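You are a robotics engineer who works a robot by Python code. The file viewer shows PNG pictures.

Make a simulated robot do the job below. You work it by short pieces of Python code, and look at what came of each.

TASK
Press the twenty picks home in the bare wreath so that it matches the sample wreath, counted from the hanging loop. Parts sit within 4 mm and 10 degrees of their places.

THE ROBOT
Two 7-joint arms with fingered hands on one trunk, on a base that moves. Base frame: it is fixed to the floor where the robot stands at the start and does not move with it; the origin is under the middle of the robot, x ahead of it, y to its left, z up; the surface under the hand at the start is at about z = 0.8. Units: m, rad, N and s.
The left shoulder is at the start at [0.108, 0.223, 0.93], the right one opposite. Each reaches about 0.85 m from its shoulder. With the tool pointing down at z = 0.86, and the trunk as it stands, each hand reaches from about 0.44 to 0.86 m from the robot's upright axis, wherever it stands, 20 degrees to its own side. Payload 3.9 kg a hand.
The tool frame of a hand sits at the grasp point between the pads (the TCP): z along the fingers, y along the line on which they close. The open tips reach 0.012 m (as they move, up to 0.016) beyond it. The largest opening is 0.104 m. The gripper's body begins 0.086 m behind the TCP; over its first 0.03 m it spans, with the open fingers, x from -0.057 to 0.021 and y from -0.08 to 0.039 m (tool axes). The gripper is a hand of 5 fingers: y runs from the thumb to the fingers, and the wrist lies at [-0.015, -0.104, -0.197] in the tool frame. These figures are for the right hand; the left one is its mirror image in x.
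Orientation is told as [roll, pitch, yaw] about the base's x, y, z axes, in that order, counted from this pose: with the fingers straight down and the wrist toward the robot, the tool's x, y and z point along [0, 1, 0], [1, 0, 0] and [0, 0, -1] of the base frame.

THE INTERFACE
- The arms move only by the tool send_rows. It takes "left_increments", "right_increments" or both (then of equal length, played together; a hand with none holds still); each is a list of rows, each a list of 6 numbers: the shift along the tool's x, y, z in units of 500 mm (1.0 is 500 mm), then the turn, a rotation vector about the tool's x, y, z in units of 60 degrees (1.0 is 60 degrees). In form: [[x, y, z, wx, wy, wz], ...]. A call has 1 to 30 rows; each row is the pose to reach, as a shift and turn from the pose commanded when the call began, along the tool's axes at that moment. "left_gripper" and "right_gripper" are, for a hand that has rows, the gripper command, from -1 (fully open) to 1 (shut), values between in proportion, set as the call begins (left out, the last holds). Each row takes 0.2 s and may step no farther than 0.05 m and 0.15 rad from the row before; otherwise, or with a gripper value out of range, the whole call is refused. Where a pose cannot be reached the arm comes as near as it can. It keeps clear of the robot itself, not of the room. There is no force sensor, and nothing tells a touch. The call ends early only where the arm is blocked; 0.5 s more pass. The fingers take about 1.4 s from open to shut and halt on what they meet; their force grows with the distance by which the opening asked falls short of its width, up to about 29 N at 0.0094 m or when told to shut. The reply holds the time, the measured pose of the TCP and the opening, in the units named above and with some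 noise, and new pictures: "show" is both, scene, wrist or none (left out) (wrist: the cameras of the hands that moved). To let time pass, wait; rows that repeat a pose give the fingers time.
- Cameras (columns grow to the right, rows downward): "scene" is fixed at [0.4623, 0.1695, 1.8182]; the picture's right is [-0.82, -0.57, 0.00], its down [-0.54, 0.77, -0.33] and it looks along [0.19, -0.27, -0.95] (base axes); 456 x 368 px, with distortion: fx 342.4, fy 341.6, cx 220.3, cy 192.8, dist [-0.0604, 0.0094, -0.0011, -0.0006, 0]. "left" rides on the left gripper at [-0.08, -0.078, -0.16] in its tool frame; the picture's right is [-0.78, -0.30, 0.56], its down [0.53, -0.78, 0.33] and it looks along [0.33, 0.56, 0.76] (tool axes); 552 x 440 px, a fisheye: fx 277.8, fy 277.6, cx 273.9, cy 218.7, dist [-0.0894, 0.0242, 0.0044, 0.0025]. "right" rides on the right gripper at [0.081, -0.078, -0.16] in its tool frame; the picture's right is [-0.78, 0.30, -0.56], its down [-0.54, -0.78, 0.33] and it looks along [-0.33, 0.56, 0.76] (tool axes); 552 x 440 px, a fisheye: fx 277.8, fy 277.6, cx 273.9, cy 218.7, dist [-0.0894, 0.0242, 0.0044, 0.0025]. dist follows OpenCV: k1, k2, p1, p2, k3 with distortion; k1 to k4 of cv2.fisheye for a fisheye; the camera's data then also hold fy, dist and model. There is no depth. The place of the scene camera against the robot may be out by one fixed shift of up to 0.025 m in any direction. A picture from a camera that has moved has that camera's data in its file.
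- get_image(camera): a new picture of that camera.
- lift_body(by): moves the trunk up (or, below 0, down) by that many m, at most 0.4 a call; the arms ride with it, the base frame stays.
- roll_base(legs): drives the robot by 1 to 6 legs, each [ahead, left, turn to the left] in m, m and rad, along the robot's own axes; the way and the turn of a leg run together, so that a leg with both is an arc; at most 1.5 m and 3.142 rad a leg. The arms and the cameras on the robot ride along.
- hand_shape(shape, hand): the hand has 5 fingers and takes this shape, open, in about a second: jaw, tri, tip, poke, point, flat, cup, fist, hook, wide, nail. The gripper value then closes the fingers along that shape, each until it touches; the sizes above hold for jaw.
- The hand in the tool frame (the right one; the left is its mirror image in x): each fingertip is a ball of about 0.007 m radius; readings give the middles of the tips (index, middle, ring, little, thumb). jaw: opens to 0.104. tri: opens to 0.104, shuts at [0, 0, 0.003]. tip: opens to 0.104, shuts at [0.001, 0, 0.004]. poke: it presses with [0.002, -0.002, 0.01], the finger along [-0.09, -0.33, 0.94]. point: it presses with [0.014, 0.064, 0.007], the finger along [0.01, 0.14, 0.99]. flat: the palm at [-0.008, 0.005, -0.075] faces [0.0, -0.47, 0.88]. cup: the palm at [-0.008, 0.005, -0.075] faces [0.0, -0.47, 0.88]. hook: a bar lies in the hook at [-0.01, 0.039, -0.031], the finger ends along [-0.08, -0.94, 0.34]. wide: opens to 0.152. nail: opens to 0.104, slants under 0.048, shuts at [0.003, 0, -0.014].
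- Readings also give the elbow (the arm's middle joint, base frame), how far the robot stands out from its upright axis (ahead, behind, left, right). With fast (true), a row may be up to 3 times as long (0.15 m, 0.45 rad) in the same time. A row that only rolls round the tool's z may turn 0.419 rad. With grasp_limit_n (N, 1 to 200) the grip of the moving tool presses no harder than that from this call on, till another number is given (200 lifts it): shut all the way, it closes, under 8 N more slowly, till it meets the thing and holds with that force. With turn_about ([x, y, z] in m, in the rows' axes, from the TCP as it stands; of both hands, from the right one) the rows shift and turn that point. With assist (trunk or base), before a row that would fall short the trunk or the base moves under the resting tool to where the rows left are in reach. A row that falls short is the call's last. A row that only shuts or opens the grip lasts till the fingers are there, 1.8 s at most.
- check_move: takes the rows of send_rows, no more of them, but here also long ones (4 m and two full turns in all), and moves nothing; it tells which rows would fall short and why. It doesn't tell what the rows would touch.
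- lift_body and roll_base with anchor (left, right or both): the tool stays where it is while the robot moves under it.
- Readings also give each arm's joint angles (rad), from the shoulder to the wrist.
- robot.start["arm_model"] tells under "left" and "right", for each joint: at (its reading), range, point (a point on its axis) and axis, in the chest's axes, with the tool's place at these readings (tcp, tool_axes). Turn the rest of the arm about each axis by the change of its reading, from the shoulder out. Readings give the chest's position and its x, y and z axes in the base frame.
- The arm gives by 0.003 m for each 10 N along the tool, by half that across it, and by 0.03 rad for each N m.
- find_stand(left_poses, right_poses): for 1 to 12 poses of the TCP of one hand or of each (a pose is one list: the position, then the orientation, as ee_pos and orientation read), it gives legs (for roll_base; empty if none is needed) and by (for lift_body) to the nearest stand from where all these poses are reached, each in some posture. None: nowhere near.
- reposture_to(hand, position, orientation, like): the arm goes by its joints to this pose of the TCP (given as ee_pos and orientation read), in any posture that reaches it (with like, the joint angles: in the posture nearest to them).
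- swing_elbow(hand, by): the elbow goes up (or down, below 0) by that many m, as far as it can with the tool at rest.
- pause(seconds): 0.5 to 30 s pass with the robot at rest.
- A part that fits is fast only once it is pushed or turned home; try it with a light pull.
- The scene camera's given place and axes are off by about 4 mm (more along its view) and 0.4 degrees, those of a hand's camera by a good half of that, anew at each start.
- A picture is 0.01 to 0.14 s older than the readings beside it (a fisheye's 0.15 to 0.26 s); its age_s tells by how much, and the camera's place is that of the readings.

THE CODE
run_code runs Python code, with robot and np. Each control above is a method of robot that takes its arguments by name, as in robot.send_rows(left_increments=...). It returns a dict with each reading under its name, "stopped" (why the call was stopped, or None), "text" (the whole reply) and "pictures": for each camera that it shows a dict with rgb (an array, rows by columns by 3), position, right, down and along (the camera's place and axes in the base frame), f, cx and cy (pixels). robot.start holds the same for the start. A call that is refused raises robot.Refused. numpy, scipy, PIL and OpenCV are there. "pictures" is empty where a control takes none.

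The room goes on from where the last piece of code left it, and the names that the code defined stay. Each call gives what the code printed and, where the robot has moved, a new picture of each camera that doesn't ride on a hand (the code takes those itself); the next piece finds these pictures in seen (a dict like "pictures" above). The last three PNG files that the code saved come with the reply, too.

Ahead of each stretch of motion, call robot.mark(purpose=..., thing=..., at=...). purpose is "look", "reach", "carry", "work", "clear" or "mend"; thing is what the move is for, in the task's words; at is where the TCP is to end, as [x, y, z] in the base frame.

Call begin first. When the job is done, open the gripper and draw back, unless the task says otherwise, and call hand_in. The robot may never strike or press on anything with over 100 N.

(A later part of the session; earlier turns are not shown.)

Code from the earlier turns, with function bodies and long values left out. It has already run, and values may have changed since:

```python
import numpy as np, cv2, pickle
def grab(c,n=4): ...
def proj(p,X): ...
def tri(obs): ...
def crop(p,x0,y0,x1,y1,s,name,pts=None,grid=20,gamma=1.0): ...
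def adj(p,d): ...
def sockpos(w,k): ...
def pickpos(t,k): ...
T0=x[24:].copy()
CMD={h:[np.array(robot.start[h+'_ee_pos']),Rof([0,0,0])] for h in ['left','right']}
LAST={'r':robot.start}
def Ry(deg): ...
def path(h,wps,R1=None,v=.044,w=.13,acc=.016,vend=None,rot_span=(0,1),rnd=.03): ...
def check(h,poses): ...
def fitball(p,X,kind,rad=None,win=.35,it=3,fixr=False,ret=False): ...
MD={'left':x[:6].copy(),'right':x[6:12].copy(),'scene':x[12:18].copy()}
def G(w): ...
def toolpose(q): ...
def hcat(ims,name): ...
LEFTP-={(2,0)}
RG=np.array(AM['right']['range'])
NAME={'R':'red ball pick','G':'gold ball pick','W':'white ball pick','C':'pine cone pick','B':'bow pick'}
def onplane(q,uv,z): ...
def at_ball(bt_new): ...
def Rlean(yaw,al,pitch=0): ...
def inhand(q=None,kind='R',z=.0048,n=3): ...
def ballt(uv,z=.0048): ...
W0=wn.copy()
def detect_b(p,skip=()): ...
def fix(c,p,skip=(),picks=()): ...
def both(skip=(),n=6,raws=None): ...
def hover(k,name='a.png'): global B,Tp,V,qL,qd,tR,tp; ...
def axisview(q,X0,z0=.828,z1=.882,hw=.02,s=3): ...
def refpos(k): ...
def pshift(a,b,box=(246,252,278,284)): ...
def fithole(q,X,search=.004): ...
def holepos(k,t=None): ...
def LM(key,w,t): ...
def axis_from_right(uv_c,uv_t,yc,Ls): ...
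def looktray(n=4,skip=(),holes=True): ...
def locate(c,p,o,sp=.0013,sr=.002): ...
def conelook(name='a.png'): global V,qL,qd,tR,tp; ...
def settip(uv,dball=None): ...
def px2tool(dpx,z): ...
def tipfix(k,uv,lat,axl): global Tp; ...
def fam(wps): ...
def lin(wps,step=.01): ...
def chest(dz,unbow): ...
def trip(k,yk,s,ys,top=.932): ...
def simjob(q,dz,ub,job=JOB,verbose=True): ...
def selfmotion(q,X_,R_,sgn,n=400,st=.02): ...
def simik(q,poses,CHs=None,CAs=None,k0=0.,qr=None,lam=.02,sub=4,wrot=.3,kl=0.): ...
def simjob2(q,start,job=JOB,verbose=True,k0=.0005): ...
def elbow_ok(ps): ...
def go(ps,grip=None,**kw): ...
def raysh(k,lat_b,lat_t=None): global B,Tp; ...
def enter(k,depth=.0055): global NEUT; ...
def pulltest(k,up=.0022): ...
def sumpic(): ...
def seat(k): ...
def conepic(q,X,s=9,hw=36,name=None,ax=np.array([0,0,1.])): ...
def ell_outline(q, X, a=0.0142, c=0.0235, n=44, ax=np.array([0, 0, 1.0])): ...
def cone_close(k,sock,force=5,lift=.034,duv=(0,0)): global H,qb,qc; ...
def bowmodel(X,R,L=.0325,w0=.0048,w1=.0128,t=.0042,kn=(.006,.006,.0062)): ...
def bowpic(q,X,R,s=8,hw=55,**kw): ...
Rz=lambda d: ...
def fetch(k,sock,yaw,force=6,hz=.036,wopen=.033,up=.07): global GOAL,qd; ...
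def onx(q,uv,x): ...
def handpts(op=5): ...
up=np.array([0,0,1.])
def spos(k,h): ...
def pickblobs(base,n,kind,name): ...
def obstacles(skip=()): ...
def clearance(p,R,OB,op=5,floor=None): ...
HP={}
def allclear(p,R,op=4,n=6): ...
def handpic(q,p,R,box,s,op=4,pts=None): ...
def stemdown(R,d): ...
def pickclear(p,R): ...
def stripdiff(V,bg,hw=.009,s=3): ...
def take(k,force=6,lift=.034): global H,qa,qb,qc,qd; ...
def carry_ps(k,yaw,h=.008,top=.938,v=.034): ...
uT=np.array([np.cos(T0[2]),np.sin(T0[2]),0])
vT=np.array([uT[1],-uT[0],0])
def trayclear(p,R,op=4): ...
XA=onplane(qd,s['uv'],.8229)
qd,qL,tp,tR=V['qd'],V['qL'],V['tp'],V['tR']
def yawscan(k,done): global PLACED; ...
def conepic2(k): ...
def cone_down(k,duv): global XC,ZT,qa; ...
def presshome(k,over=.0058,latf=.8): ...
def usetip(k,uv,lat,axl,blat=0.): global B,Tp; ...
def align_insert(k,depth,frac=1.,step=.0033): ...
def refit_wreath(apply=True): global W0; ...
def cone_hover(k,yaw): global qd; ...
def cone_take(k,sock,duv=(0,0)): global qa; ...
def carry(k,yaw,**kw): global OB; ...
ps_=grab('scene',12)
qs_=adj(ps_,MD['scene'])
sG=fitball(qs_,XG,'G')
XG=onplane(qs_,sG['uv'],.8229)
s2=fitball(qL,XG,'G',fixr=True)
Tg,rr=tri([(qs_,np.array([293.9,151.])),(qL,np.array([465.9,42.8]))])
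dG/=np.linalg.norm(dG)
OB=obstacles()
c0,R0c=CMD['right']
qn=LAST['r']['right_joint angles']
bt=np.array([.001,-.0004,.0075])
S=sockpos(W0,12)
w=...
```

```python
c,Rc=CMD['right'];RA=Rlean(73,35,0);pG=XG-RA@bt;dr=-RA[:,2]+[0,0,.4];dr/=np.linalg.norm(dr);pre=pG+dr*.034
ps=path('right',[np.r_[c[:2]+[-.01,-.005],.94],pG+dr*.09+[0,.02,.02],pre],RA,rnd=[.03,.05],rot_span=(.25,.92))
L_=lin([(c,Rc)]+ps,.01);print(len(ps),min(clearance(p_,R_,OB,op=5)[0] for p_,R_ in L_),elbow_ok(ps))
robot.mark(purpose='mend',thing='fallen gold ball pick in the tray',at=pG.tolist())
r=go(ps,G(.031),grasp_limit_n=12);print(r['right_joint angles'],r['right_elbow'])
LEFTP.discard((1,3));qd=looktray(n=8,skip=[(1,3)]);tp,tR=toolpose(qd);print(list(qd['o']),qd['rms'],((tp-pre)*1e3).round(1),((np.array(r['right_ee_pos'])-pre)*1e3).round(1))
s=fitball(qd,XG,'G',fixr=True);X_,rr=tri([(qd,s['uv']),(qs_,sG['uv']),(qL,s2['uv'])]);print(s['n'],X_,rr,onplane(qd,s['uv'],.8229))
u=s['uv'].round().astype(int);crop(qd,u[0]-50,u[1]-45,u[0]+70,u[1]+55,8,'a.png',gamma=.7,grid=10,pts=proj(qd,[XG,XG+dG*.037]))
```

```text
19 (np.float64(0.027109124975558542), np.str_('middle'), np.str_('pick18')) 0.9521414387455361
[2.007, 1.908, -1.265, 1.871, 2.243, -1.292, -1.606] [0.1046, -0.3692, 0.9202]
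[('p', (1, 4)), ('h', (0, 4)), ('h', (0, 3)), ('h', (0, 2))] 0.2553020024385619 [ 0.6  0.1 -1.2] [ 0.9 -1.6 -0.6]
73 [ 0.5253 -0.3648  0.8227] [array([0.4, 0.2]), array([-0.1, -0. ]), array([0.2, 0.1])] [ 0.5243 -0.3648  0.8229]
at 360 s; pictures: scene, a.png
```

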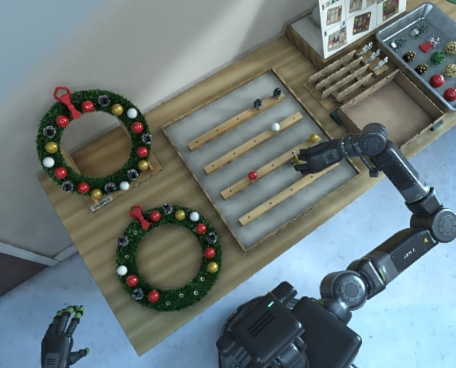

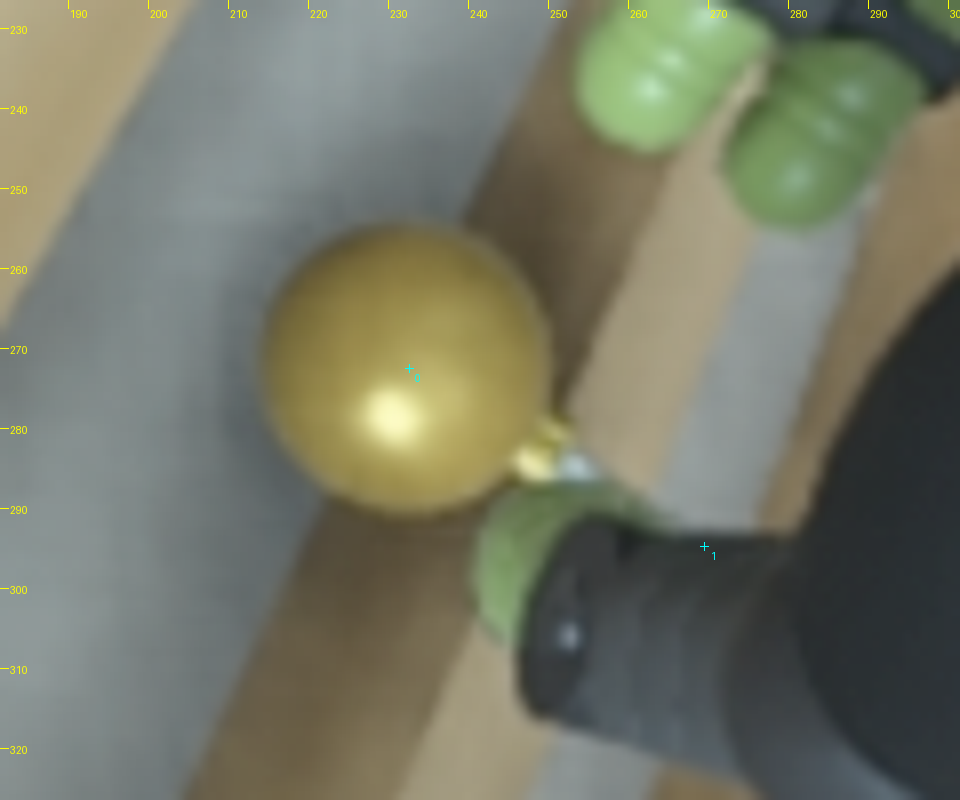

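```python
XG=np.array([.5253,-.3647,.8228]);c,R=CMD['right'];off=.5*(tp-c)+.5*(np.array(LAST['r']['right_ee_pos'])-c);bnow=tR.T@(XG-c-off);bnow=ballt(s['uv'],bnow[2])
go(path('right',[c+R@(bnow-bt)],v=.014,acc=.007));c,R=CMD['right']
qa=looktray(n=4,skip=[(1,3)]);tp,tR=toolpose(qa);zs=[(R.T@(XG-p_))[2] for p_ in (tp,c,np.array(LAST['r']['right_ee_pos']))];zt=np.dot(zs,[.3,.25,.45]);sa=fitball(qa,XG,'G');e=ballt(sa['uv'],zt)-bt
print('open px',sa['uv'].round(1),'err',(e*1e3).round(1),np.round(np.array(zs)*1e3,1))
if np.hypot(*e[:2])>.0015 or e[2]<-.0009 or e[2]>.0014: go([(c+R@e,R)]);c=CMD['right'][0];zt=bt[2];sa=inhand(None,'G')[0];print('corrected',sa['uv'].round(1))
r=go([(c,R),(c,R)],G(.0205),grasp_limit_n=6);sb=inhand(None,'G')[0];rise=(sb['uv']-sa['uv'])@[.86,-.5];print('closed',r['right_grip_width'],sb['uv'].round(1),'rise px',rise.round(1),'dist',.0145/np.sin(sb['al']))
XL=np.array([.683,.105,.8132])
if rise<1.5 and sb['uv'][0]<261.7:
    robot.mark(purpose='mend',thing='set the fallen gold pick down in the ring for a regrip',at=(XL+[0,0,.007]).tolist())
    r=go([(c+(up*.9-uT*.3)*z,R) for z in np.array([.12,.3,.53,.77,1])*.036]);s,tc=inhand(None,'G');print('lifted',r['right_grip_width'],s['uv'].round(1),.0145/np.sin(s['al']))
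    H=dict(kind='G',ball=ballt(s['uv'],zt));H['tip']=H['ball']+R.T@dG*.0385;crop(tc,215,225,315,320,7,'a.png',gamma=.7,grid=10,pts=proj(tc,[H['ball'],H['tip']]))
```

```text
open px [256.9 267.6] err [0.8 0.4 1.5] [9.  8.8 9.1]
corrected [260.  267.4]
closed 0.0238 [260.3 268. ] rise px -0.1 dist 0.1990768225604758
lifted 0.0241 [260.7 267.9] 0.2036180613914476
at 365 s; pictures: scene, a.png
```

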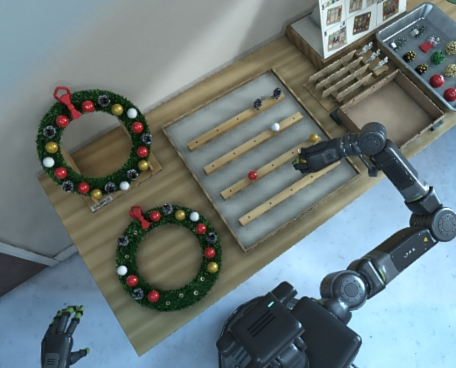

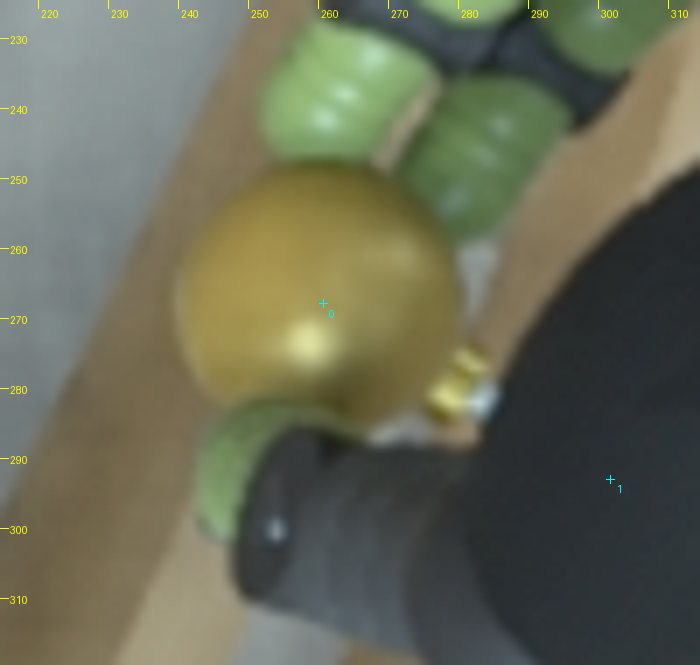

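```python
c,R=CMD['right'];RL_=Rlean(22,-15,0);tgt=np.r_[XL[:2],.8135+.0018]-RL_@H['ball']
ps=path('right',[np.r_[c[:2]+[.0,.02],.92],np.r_[tgt[:2],.92],tgt],RL_,v=.036,acc=.009,w=.13,rnd=[.035,.04],rot_span=(.06,.85))
L_=lin([(c,R)]+ps,.02);R2=Rlean(22,41,0);print(len(ps),min(clearance(p_,R_,OB,op=1)[0] for p_,R_ in L_),min(pickclear(p_,R_) for p_,R_ in L_),elbow_ok(ps),clearance(XL-R2@bt,R2,OB,op=7))
r=go(ps);print(r['right_grip_width'],r['right_elbow'],r['right_joint angles'])
V=both();qd,qL,tp,tR=V['qd'],V['qL'],V['tp'],V['tR'];B=tp+tR@H['ball'];Tp=tp+tR@H['tip'];s=fitball(qd,B,'G');s2=fitball(qL,B,'G',fixr=True);print(len(qd['o']),B,Tp,s and s['uv'],s2 and tri([(qd,s['uv']),(qL,s2['uv'])]))
u=proj(qL,B)[0].round().astype(int);hcat([crop(qd,215,225,315,320,6,None,gamma=.7,grid=10,pts=proj(qd,[B,Tp])),crop(qL,u[0]-40,u[1]-40,u[0]+40,u[1]+35,8,None,gamma=.7,grid=10,pts=proj(qL,[B,Tp]))],'a.png')
```

```text
21 (np.float64(0.03730178877696873), np.str_('little'), np.str_('pick3')) (np.float64(0.03697848212868529), np.str_('pick5')) 0.9312087098849934 ((np.float64(0.03977530714404566), np.str_('palm0'), np.str_('pick13')), (np.float64(0.004593011298855698), np.str_('index')))
0.0197 [0.4923, -0.2683, 0.9358] [1.974, 0.595, -1.321, 1.93, 1.354, -1.208, 0.953]
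9 [0.6841 0.1054 0.8143] [0.6958 0.0693 0.8078] [270.4876 265.2463] None
at 370 s; pictures: scene, a.png
```

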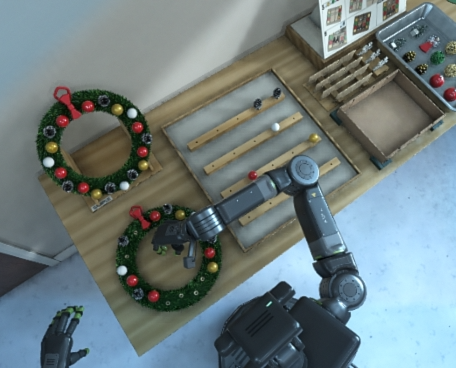

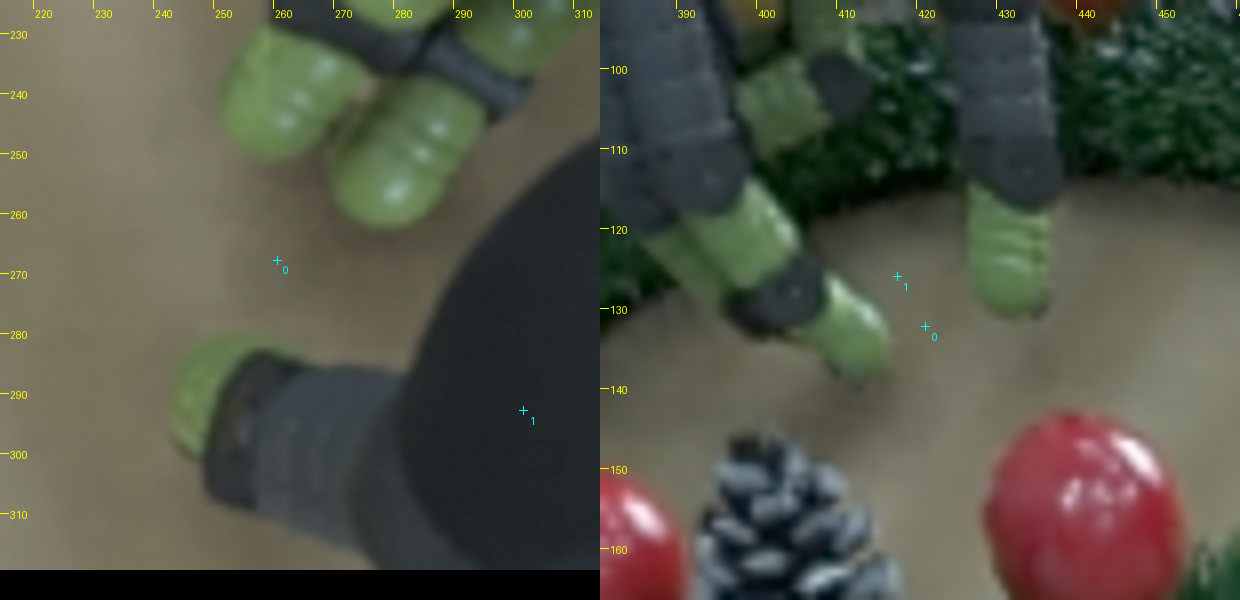

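```python
ps_=grab('scene',8);qs_=adj(ps_,MD['scene']);crop(qs_,110,60,400,330,4,'a.png',grid=20,gamma=.8);crop(qd,0,0,552,440,2,'b.png',gamma=.7,grid=50);crop(qL,300,0,552,200,5,'c.png',gamma=.7,grid=20)
```

```text
at 370 s; pictures: a.png, b.png, c.png
```

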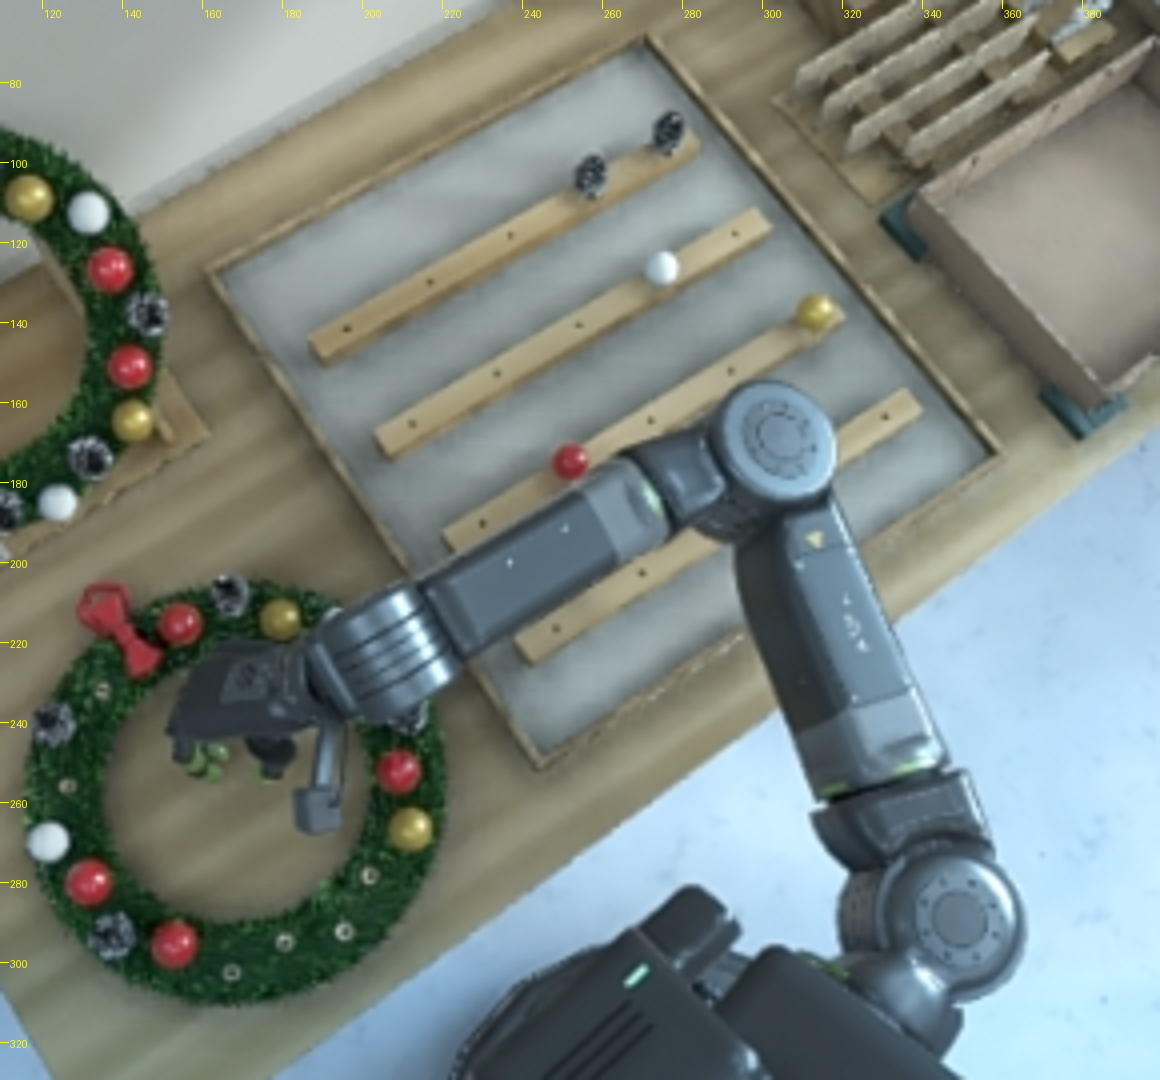

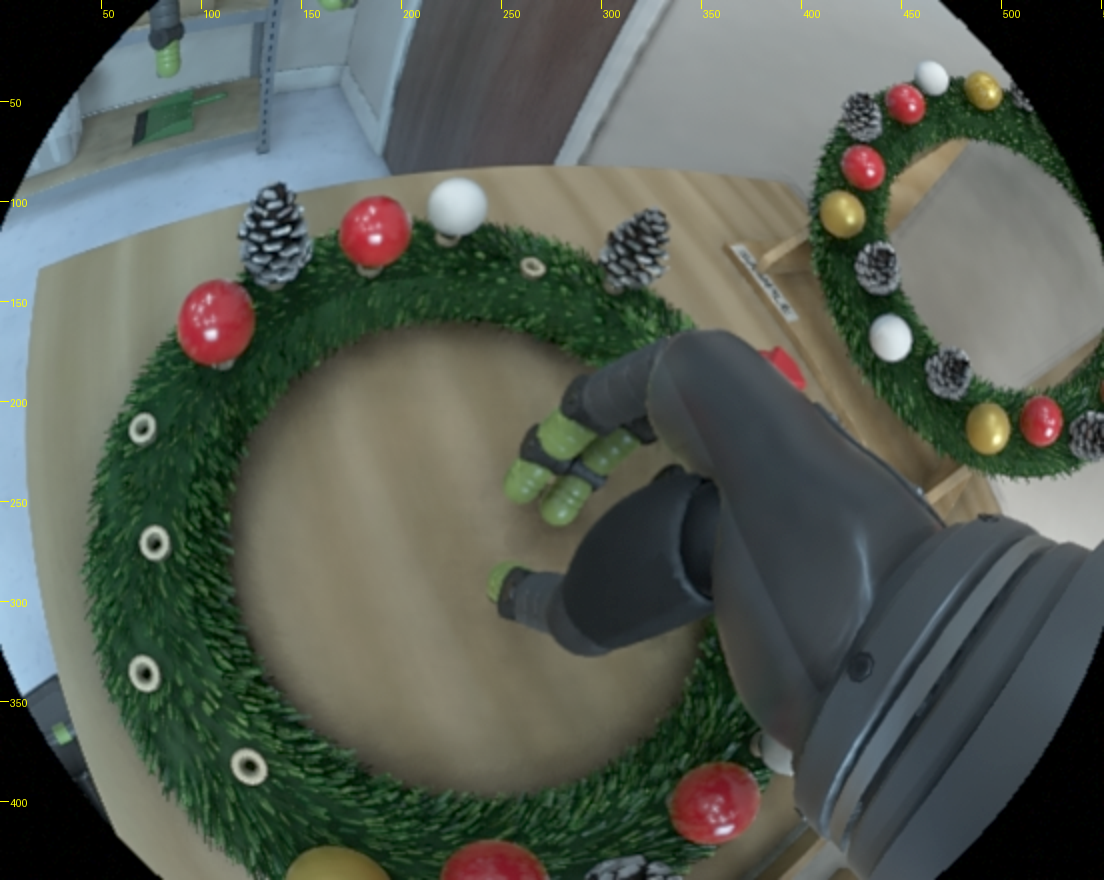

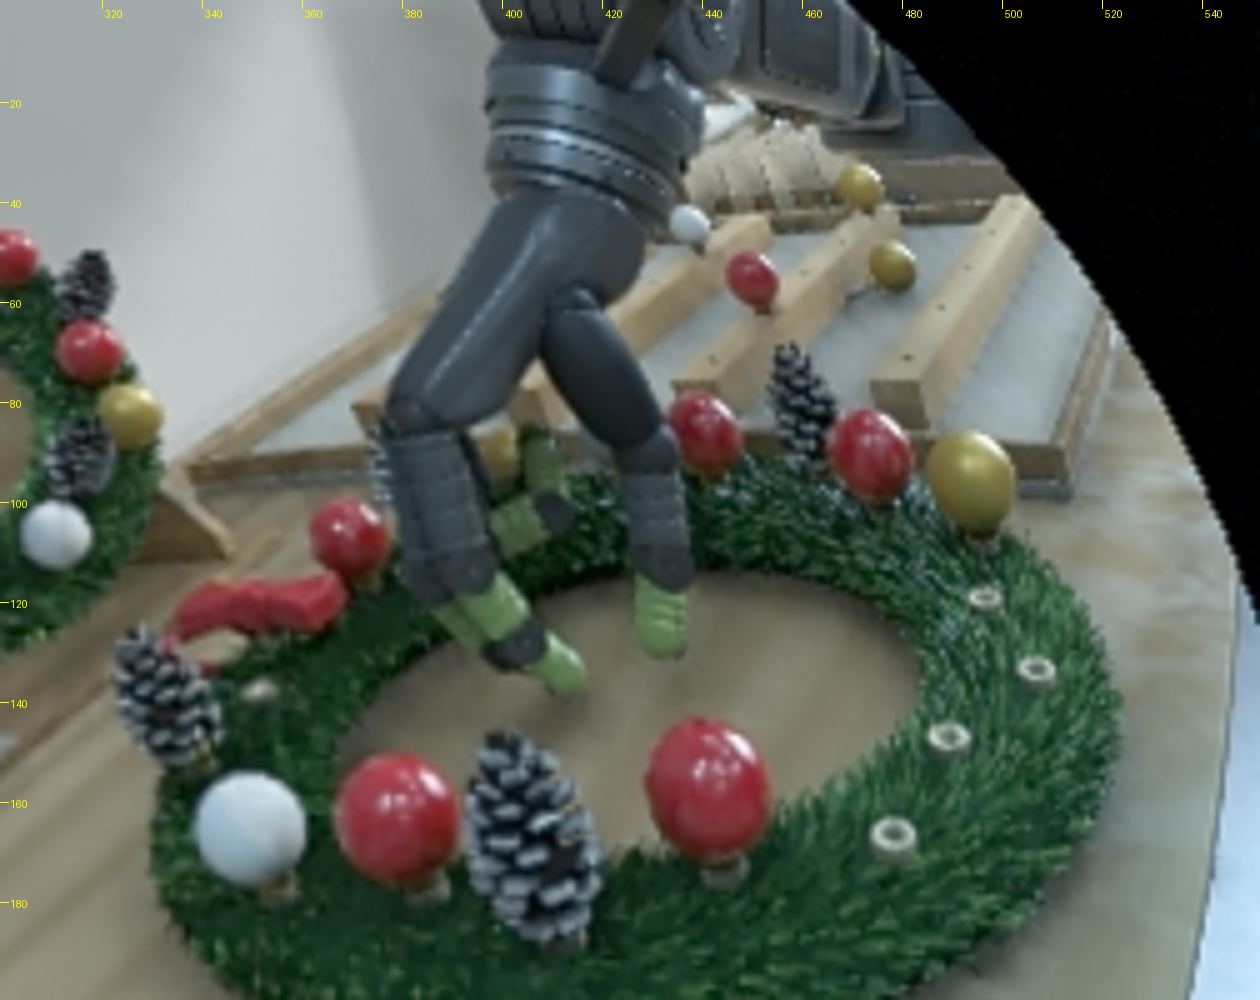

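```python
import inspect
ps_=grab('scene',6);pl_=grab('left',6);pr_=grab('right',4)
crop(ps_,0,0,456,368,3,'a.png',gamma=.8);crop(pl_,0,0,552,440,2,'b.png',gamma=.8);crop(pr_,0,0,552,440,2,'c.png',gamma=.8)
```

```text
at 370 s; pictures: a.png, b.png, c.png
```

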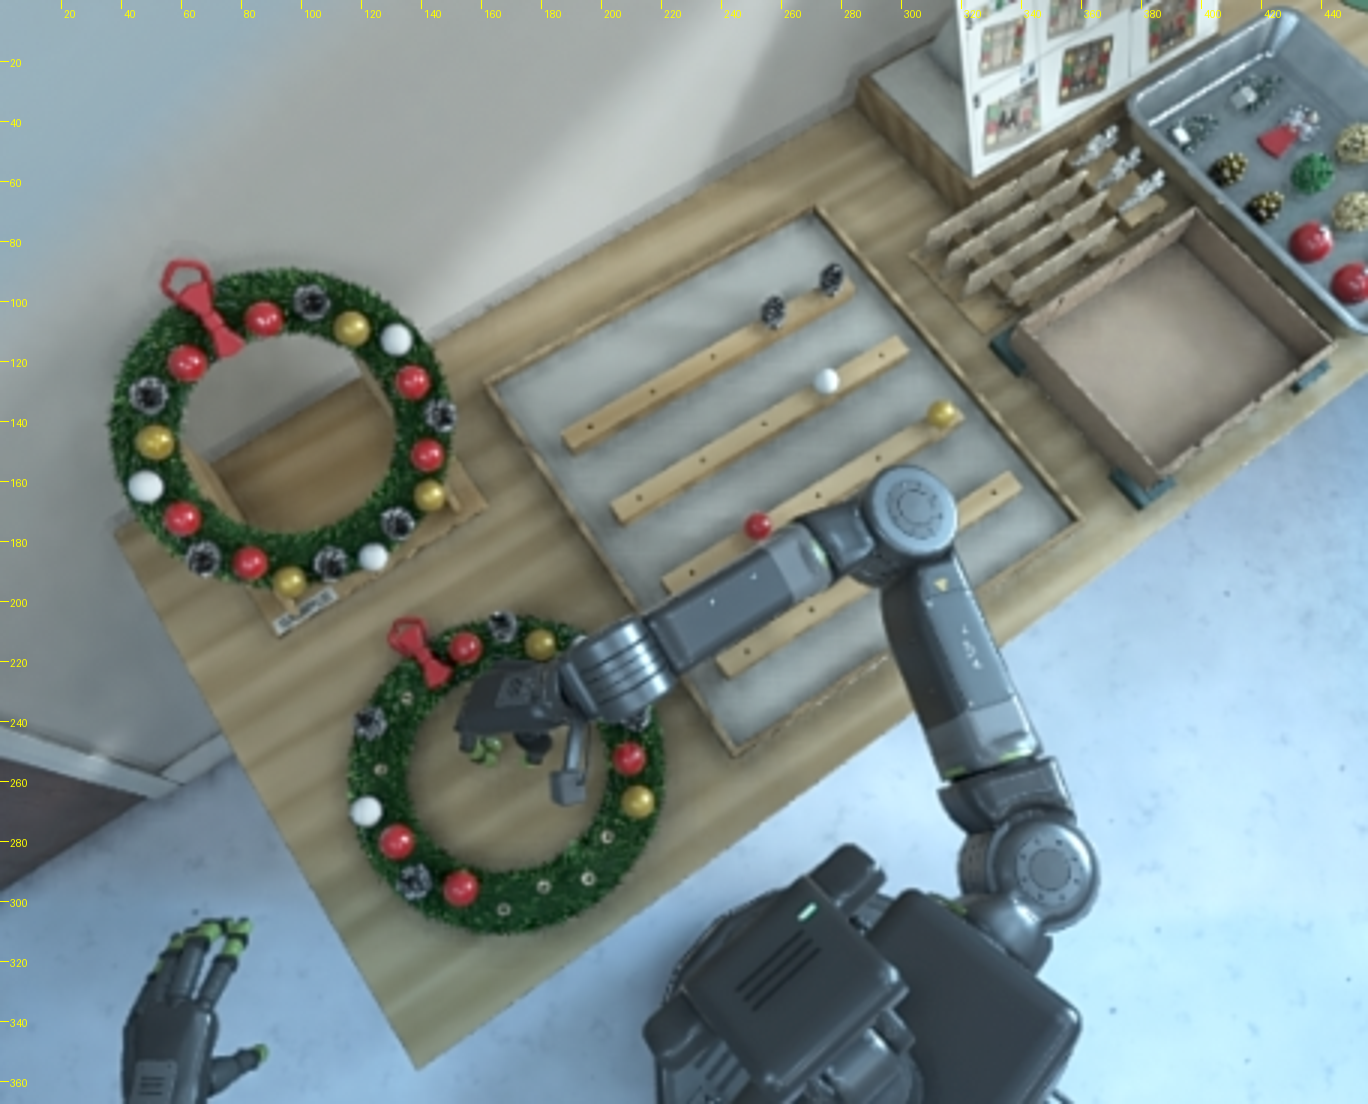

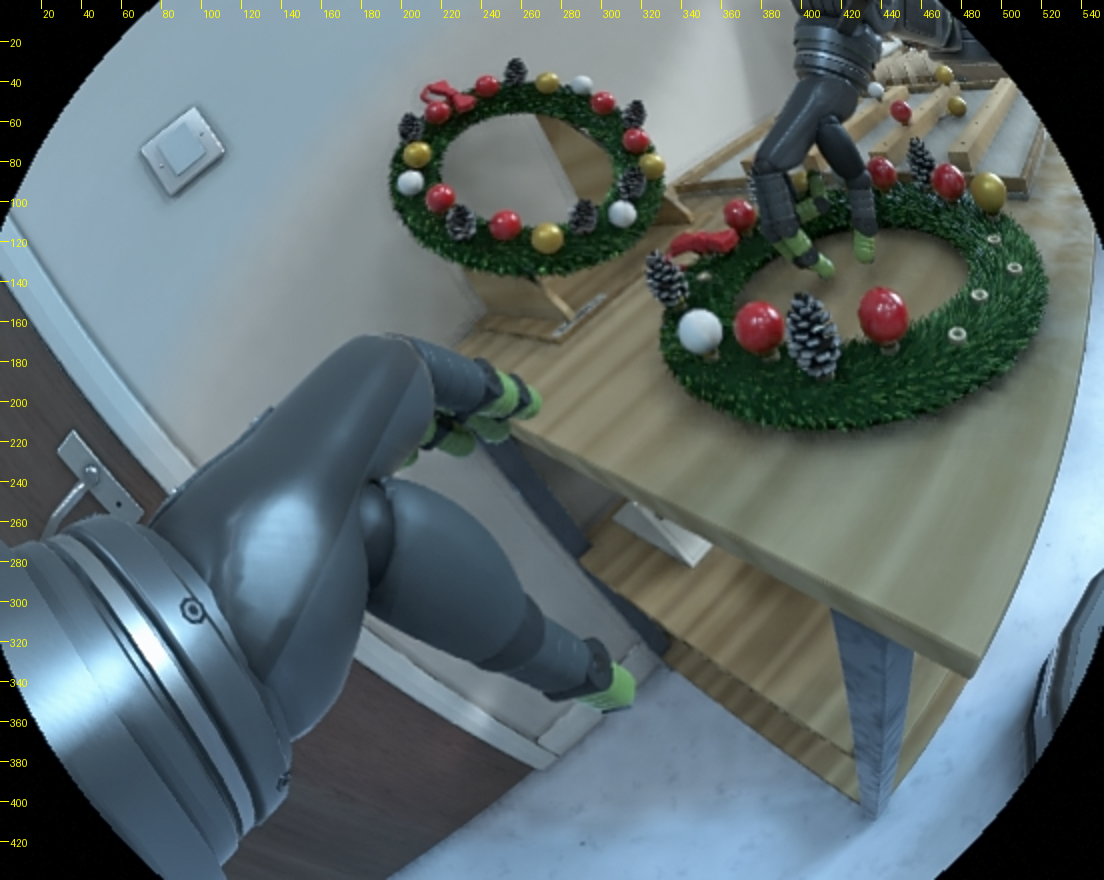

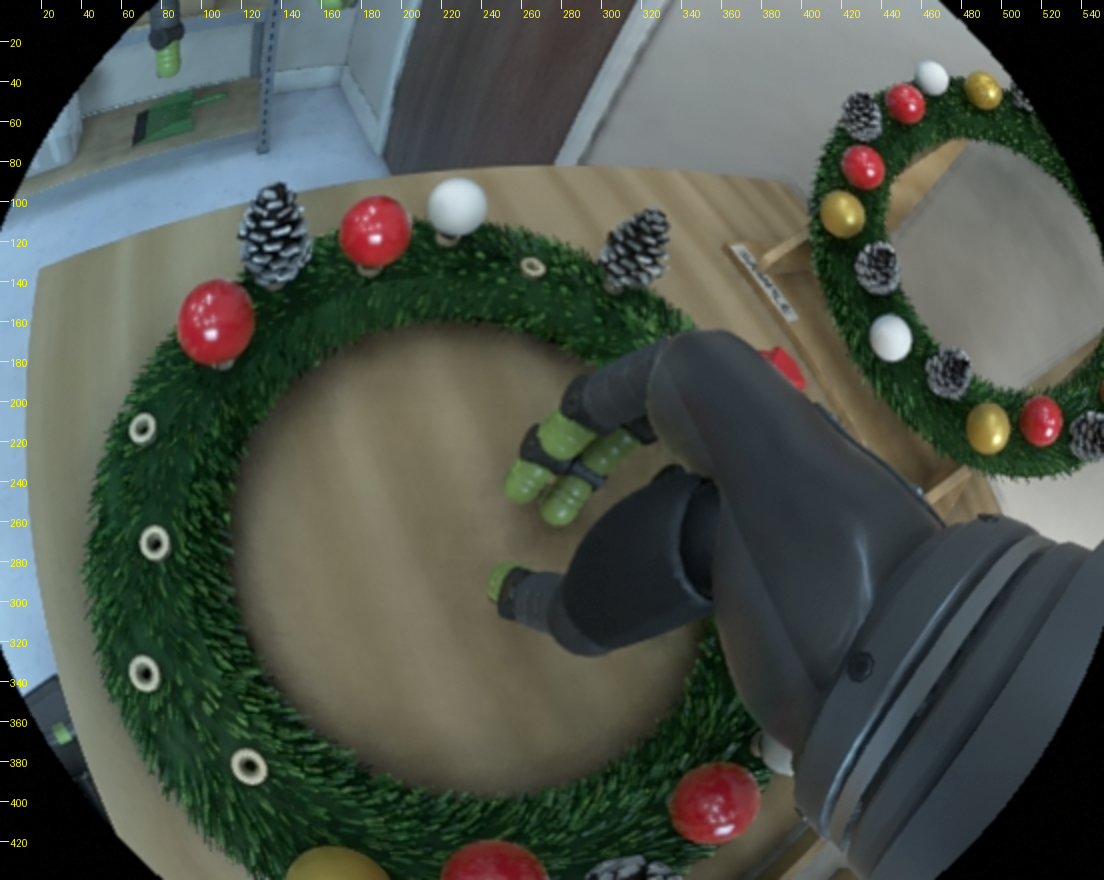

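```python
def plan_reach(k,yaw,up=.07,hz=.036,top=None):
    X=pickpos(T0,k);c,Rc=CMD['right'];tgt=X+[0,0,hz];top=max(c[2]+up,.915) if top is None else top
    return path('right',[np.r_[c[:2],top],np.r_[tgt[:2],top+.005],tgt],Ry(yaw),rnd=[.03,.028],rot_span=(.12,.9))
OB=obstacles()
print(pickpos(T0,(1,4)),CMD['right'][0])
for yaw in (-10,0,10,20,30):
    ps=plan_reach((1,4),yaw,top=.93);o=simik(LAST['r']['right_joint angles'],ps,k0=.0005,sub=4,kl=.03)
    L_=lin([tuple(CMD['right'])]+ps,.01);a=min(clearance(p_,R_,OB,op=5)[0] for p_,R_ in L_[:-8])
    print(yaw,len(ps),check('right',ps)[:60],round(elbow_ok(ps),3),o[-1][0].round(2),o[-1][2].round(3),a)
print(yawscan(17,[]),yawscan(19,[17]),yawscan(12,[17,19]),yawscan(9,[12,17,19]),yawscan(10,[9,12,17,19]),yawscan(11,[9,10,12,17,19]),sep='\n')
```

```text
[ 0.5218 -0.4511  0.8496] [0.683  0.1033 0.8226]
-10 19 every row is in reach
right fingertips at the last pose, as  0.946 [ 2.05  1.71 -1.18  1.67  1.6  -1.44  0.01] [ 0.161 -0.385  0.933] (np.float64(0.03878113493387916), np.str_('little'), np.str_('pick1'))
0 19 every row is in reach
right fingertips at the last pose, as  0.946 [ 2.02  1.7  -1.16  1.59  1.71 -1.45 -0.2 ] [ 0.165 -0.386  0.935] (np.float64(0.03878113493387916), np.str_('little'), np.str_('pick1'))
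10 19 every row is in reach
right fingertips at the last pose, as  0.946 [ 1.99  1.67 -1.13  1.51  1.81 -1.49 -0.41] [ 0.174 -0.387  0.937] (np.float64(0.03878113493387916), np.str_('little'), np.str_('pick1'))
20 19 every row is in reach
right fingertips at the last pose, as  0.946 [ 1.96  1.63 -1.09  1.42  1.89 -1.56 -0.61] [ 0.187 -0.389  0.938] (np.float64(0.03878113493387916), np.str_('little'), np.str_('pick1'))
30 19 every row is in reach
right fingertips at the last pose, as  0.946 [ 1.93  1.58 -1.05  1.33  1.94 -1.65 -0.79] [ 0.203 -0.391  0.939] (np.float64(0.03878113493387916), np.str_('little'), np.str_('pick1'))
[-12, -11, -6, -1, 3, 6, 9, 11, 11, 7, 3, -1, -4]
[10, 13, 17, 15, 11, 7, 3, -2, -7, -11, -11, -8, -11]
[-2, -6, -7, -7, -5, -7, -8, -5, -2, 2, 7, 11, 16]
[10, 15, 19, 24, 20, 16, 11, 7, 3, 0, -3, -4, -3]
[1, 4, 6, 9, 11, 11, 13, 15, 11, 7, 2, -3, -6]
[22, 18, 13, 9, 5, 1, -3, -5, -6, -4, -5, -6, -6]
at 370 s; pictures: scene
```

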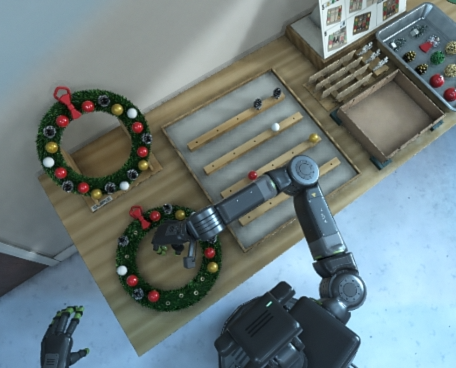

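```python
k=(1,4);ps=plan_reach(k,10,top=.93)
robot.mark(purpose='reach',thing=NAME['G'],at=(pickpos(T0,k)+[0,0,.006]).tolist())
r=go(ps,G(.033),grasp_limit_n=12);print(r['right_joint angles'],r['right_elbow'],r['right_grip_width'])
qd=looktray(n=6);print(list(qd['o']),round(qd['rms'],2),(qd['e']*1e3).round(1));refit_wreath()
ps_=adj(grab('scene',8),MD['scene']);qF=qd
crop(qd,0,0,552,440,2,'b.png',gamma=.8);crop(ps_,220,90,380,230,6,'a.png',gamma=.8)
```

```text
[1.983, 1.674, -1.07, 1.518, 1.808, -1.52, -0.396] [0.1753, -0.3902, 0.9293] 0.032
[('p', (2, 3)), ('p', (1, 1)), ('p', (1, 4)), ('h', (0, 1)), ('h', (1, 2)), ('h', (0, 4)), ('h', (2, 1)), ('h', (0, 0)), ('h', (0, 3)), ('h', (0, 2)), ('h', (2, 2)), ('h', (1, 0)), ('h', (3, 2)), ('h', (1, 3))] 0.17 [ 0.7  0.6  0.9 -0.4  0.3  1.6]
15 shift mm [0. 0.] deg -0.0 rms 0.17
15 shift mm [-0.  0.] deg 0.0 rms 0.17
at 375 s; pictures: scene, b.png, a.png
```

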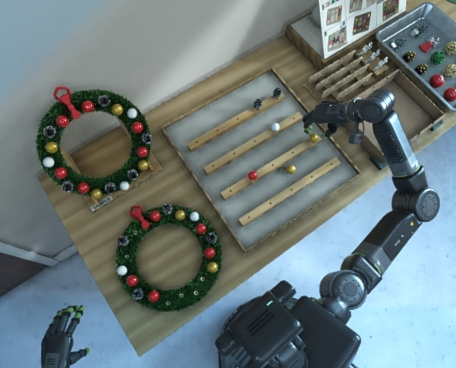

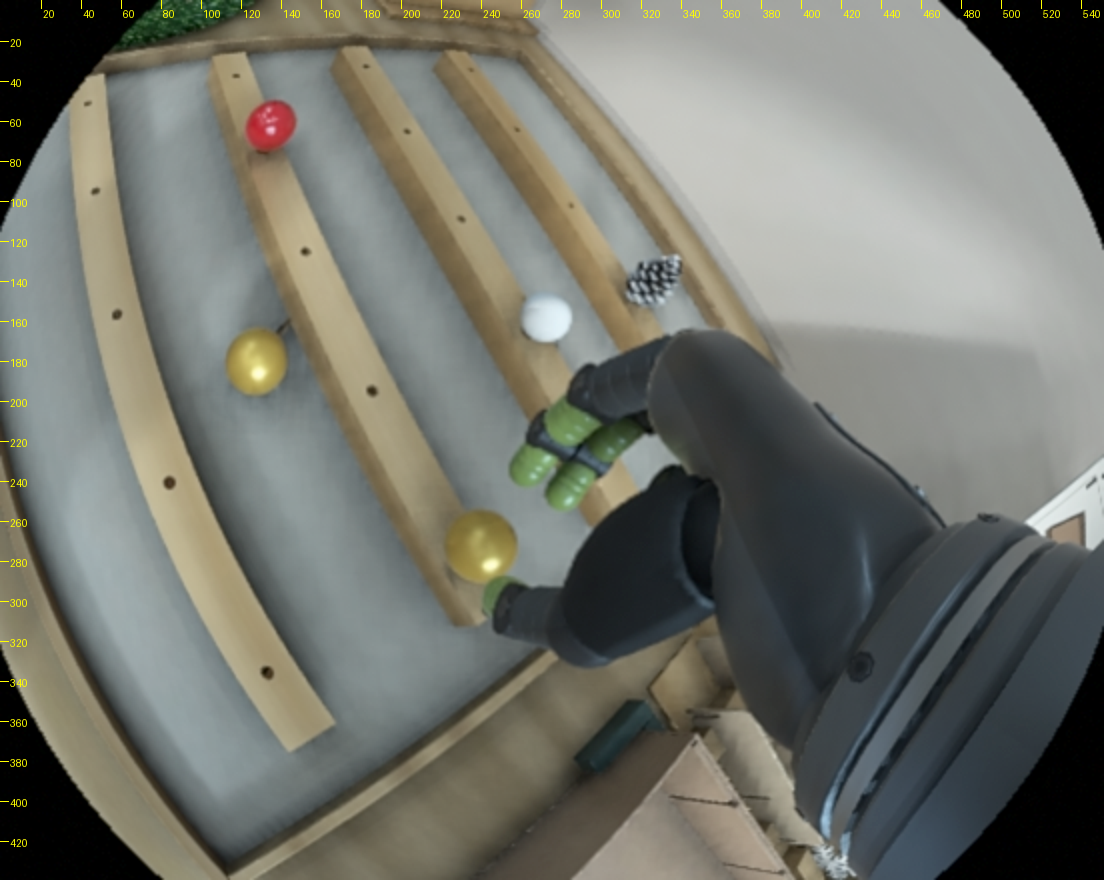

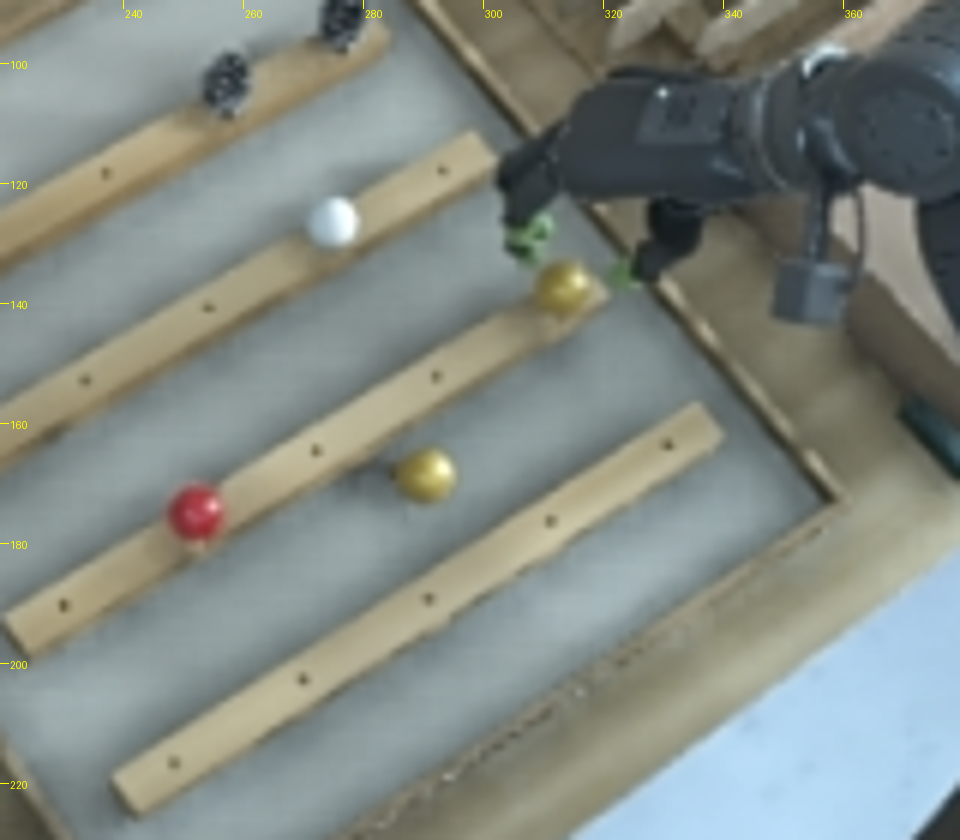

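```python
qF=looktray(n=12)
X=onplane(qF,np.array([127.5,180.]),.8235);s=fitball(qF,X,'G');print(s['uv'],s['n'],.0145/np.sin(s['al']),np.linalg.norm(X-qF['position']))
s2=fitball(ps_,X,'G');print(s2['uv'],tri([(qF,s['uv']),(ps_,s2['uv'])]))
XF=onplane(qF,s['uv'],.8232);print(XF,(XF-XA)@uT,(XF-XA)@vT)
hcat([crop(qF,108,145,160,202,14,None,gamma=.7,grid=5),crop(ps_,272,156,300,180,20,None,gamma=.7,grid=5)],'a.png')
```

```text
[127.6812 180.2123] 90 0.24827121571915917 0.24795644280368878
[290.6626 168.8497] (array([ 0.527 , -0.3274,  0.822 ]), [array([-0.1,  0. ]), array([-0., -0.])])
[ 0.5266 -0.3278  0.8232] 0.10602468320739075 -0.01902598243318334
at 375 s; pictures: a.png
```

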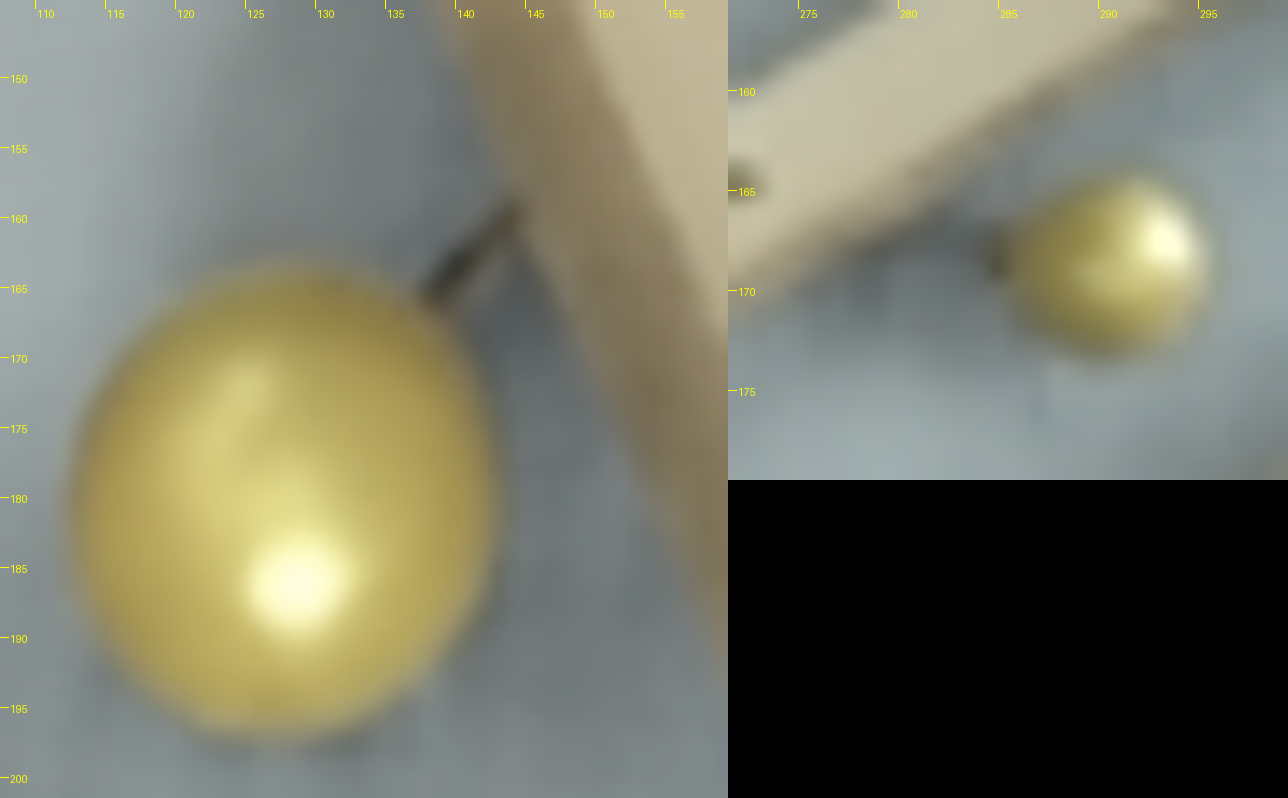

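```python
TF=onplane(qF,np.array([143.7,160.3]),.8105);print(TF,np.linalg.norm(TF-XF),np.degrees(np.arctan2(*(TF-XF)[1::-1])))
qd=qF;GOAL=[17];take((1,4),force=3.5)
```

```text
[ 0.5593 -0.3197  0.8105] 0.03597885948461022 13.850103174374368
open px [260.2 271. ] n 13 err [-1.4 -1.5  0.5] z pnp/cmd/read [np.float64(6.7), np.float64(6.9), np.float64(7.4)]
corrected [260.7 268. ]
closed 0.0253 [ 20.8  20.5 -19.7]
lifted 0.025 [ 20.8  20.5 -19.7]
closed px [260.5 264.9] lifted px [259.9 265.3] dist 0.196
tip px if straight [236.  274.1] [1.3694 1.6276 6.5   ]
at 379 s; pictures: scene, a.png
```

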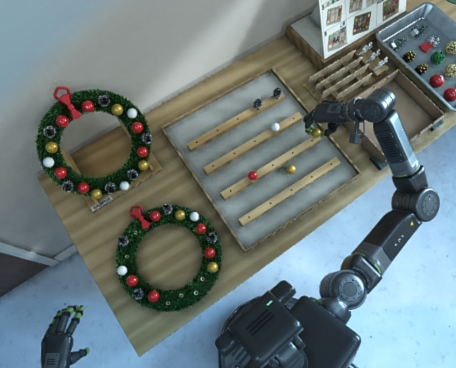

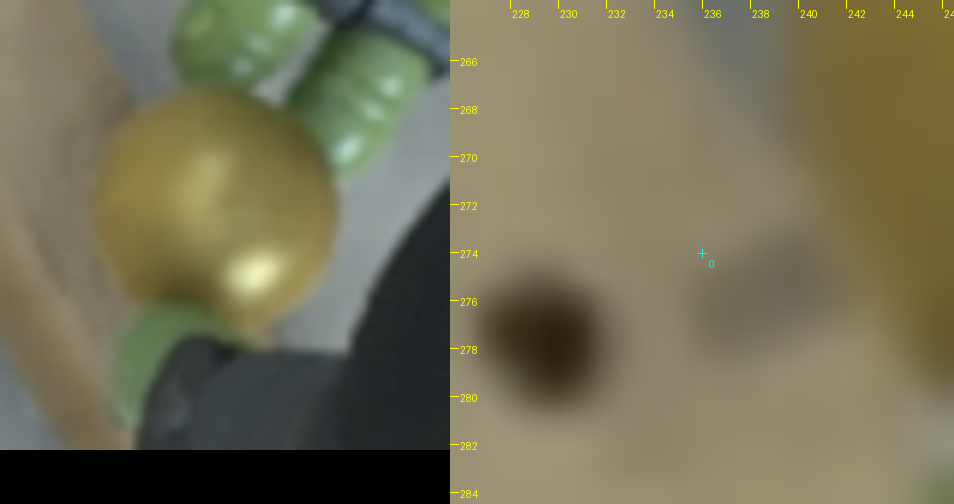

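```python
ims=[robot.get_image(camera='right') for _ in range(6)]
for r_ in ims:
    s,tc=inhand(r_['pictures']['right'],'G');print(r_.get('time_s'),s['uv'].round(2),s['n'],round(.0145/np.sin(s['al']),4),r_.get('right_grip_width'))
print(LAST['r']['right_fingertips'])
```

```text
None [260.01 265.21] 70 0.1963 None
None [259.95 265.29] 65 0.196 None
None [259.96 265.25] 69 0.1957 None
None [259.96 265.26] 67 0.1959 None
None [259.98 265.23] 66 0.1962 None
None [259.94 265.27] 66 0.1964 None
[[0.0093, 0.0208, 0.0043], [-0.0087, 0.0205, 0.0034], [-0.025, -0.0054, -0.0615], [-0.0364, -0.0066, -0.0671], [-0.0003, -0.0197, 0.0034]]
at 379 s; pictures: none, as the robot has not moved
```

```python
settip([237.2,276.9]);carry(17,42,top=.94);hover(17)
```

```text
tip-head [-1.3 -2.4 38.4]
room 21 middle pick18 30 rack11
[2.075, 0.204, -1.288, 1.368, 1.436, -1.218, 0.358] [0.5426, -0.1557, 0.9751] 0.0255
px [260.53 266.11] shift [-0.6 -0.4 -0.1] stereo-model [-1.1 -0.1  1.6]
n 7 0.23 12 0.16 tool-cmd [ 1.3 -1.  -1.5] tip-sock [ 1.5 -2.2  7.6] head-sock [ 1.5 -2.2 46.1]
strip +x is world [0.85 0.53 0.  ]
at 386 s; pictures: scene, a.png
```

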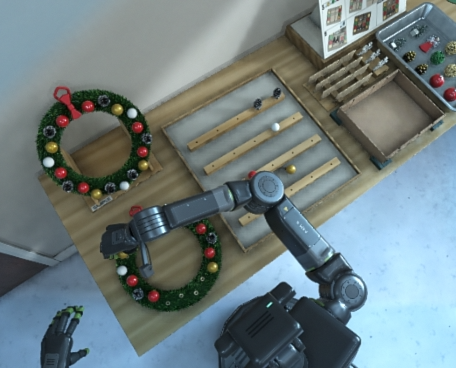

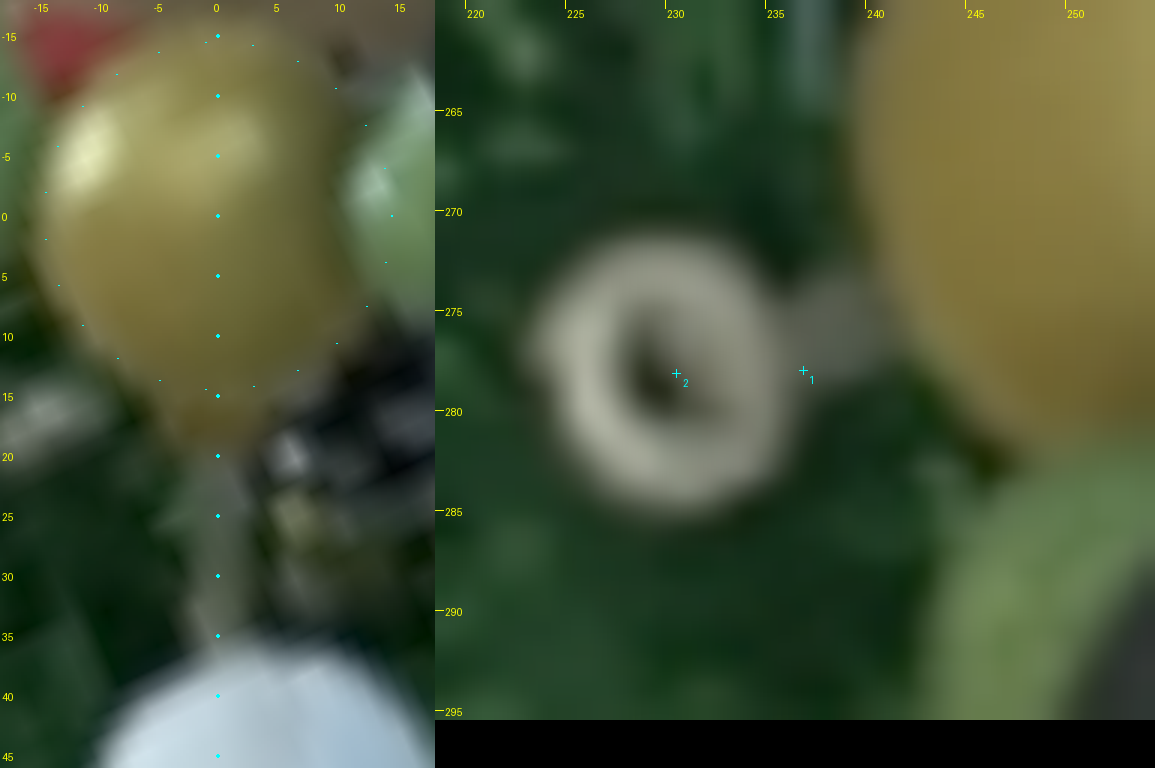

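```python
usetip(17,[237.3,276.6],0.,36.9,-.6)
```

```text
stereo tip centre - sock [ 1.1 -1.3  9.7] [array([-0.1,  0.1]), array([-0.1, -0. ])] model [ 1.5 -2.2  9.2]
len 38.0 dir [ 0.003  0.032 -0.999] tip-sock [ 1.1 -1.3  8.1]
at 386 s; pictures: none, as the robot has not moved
```

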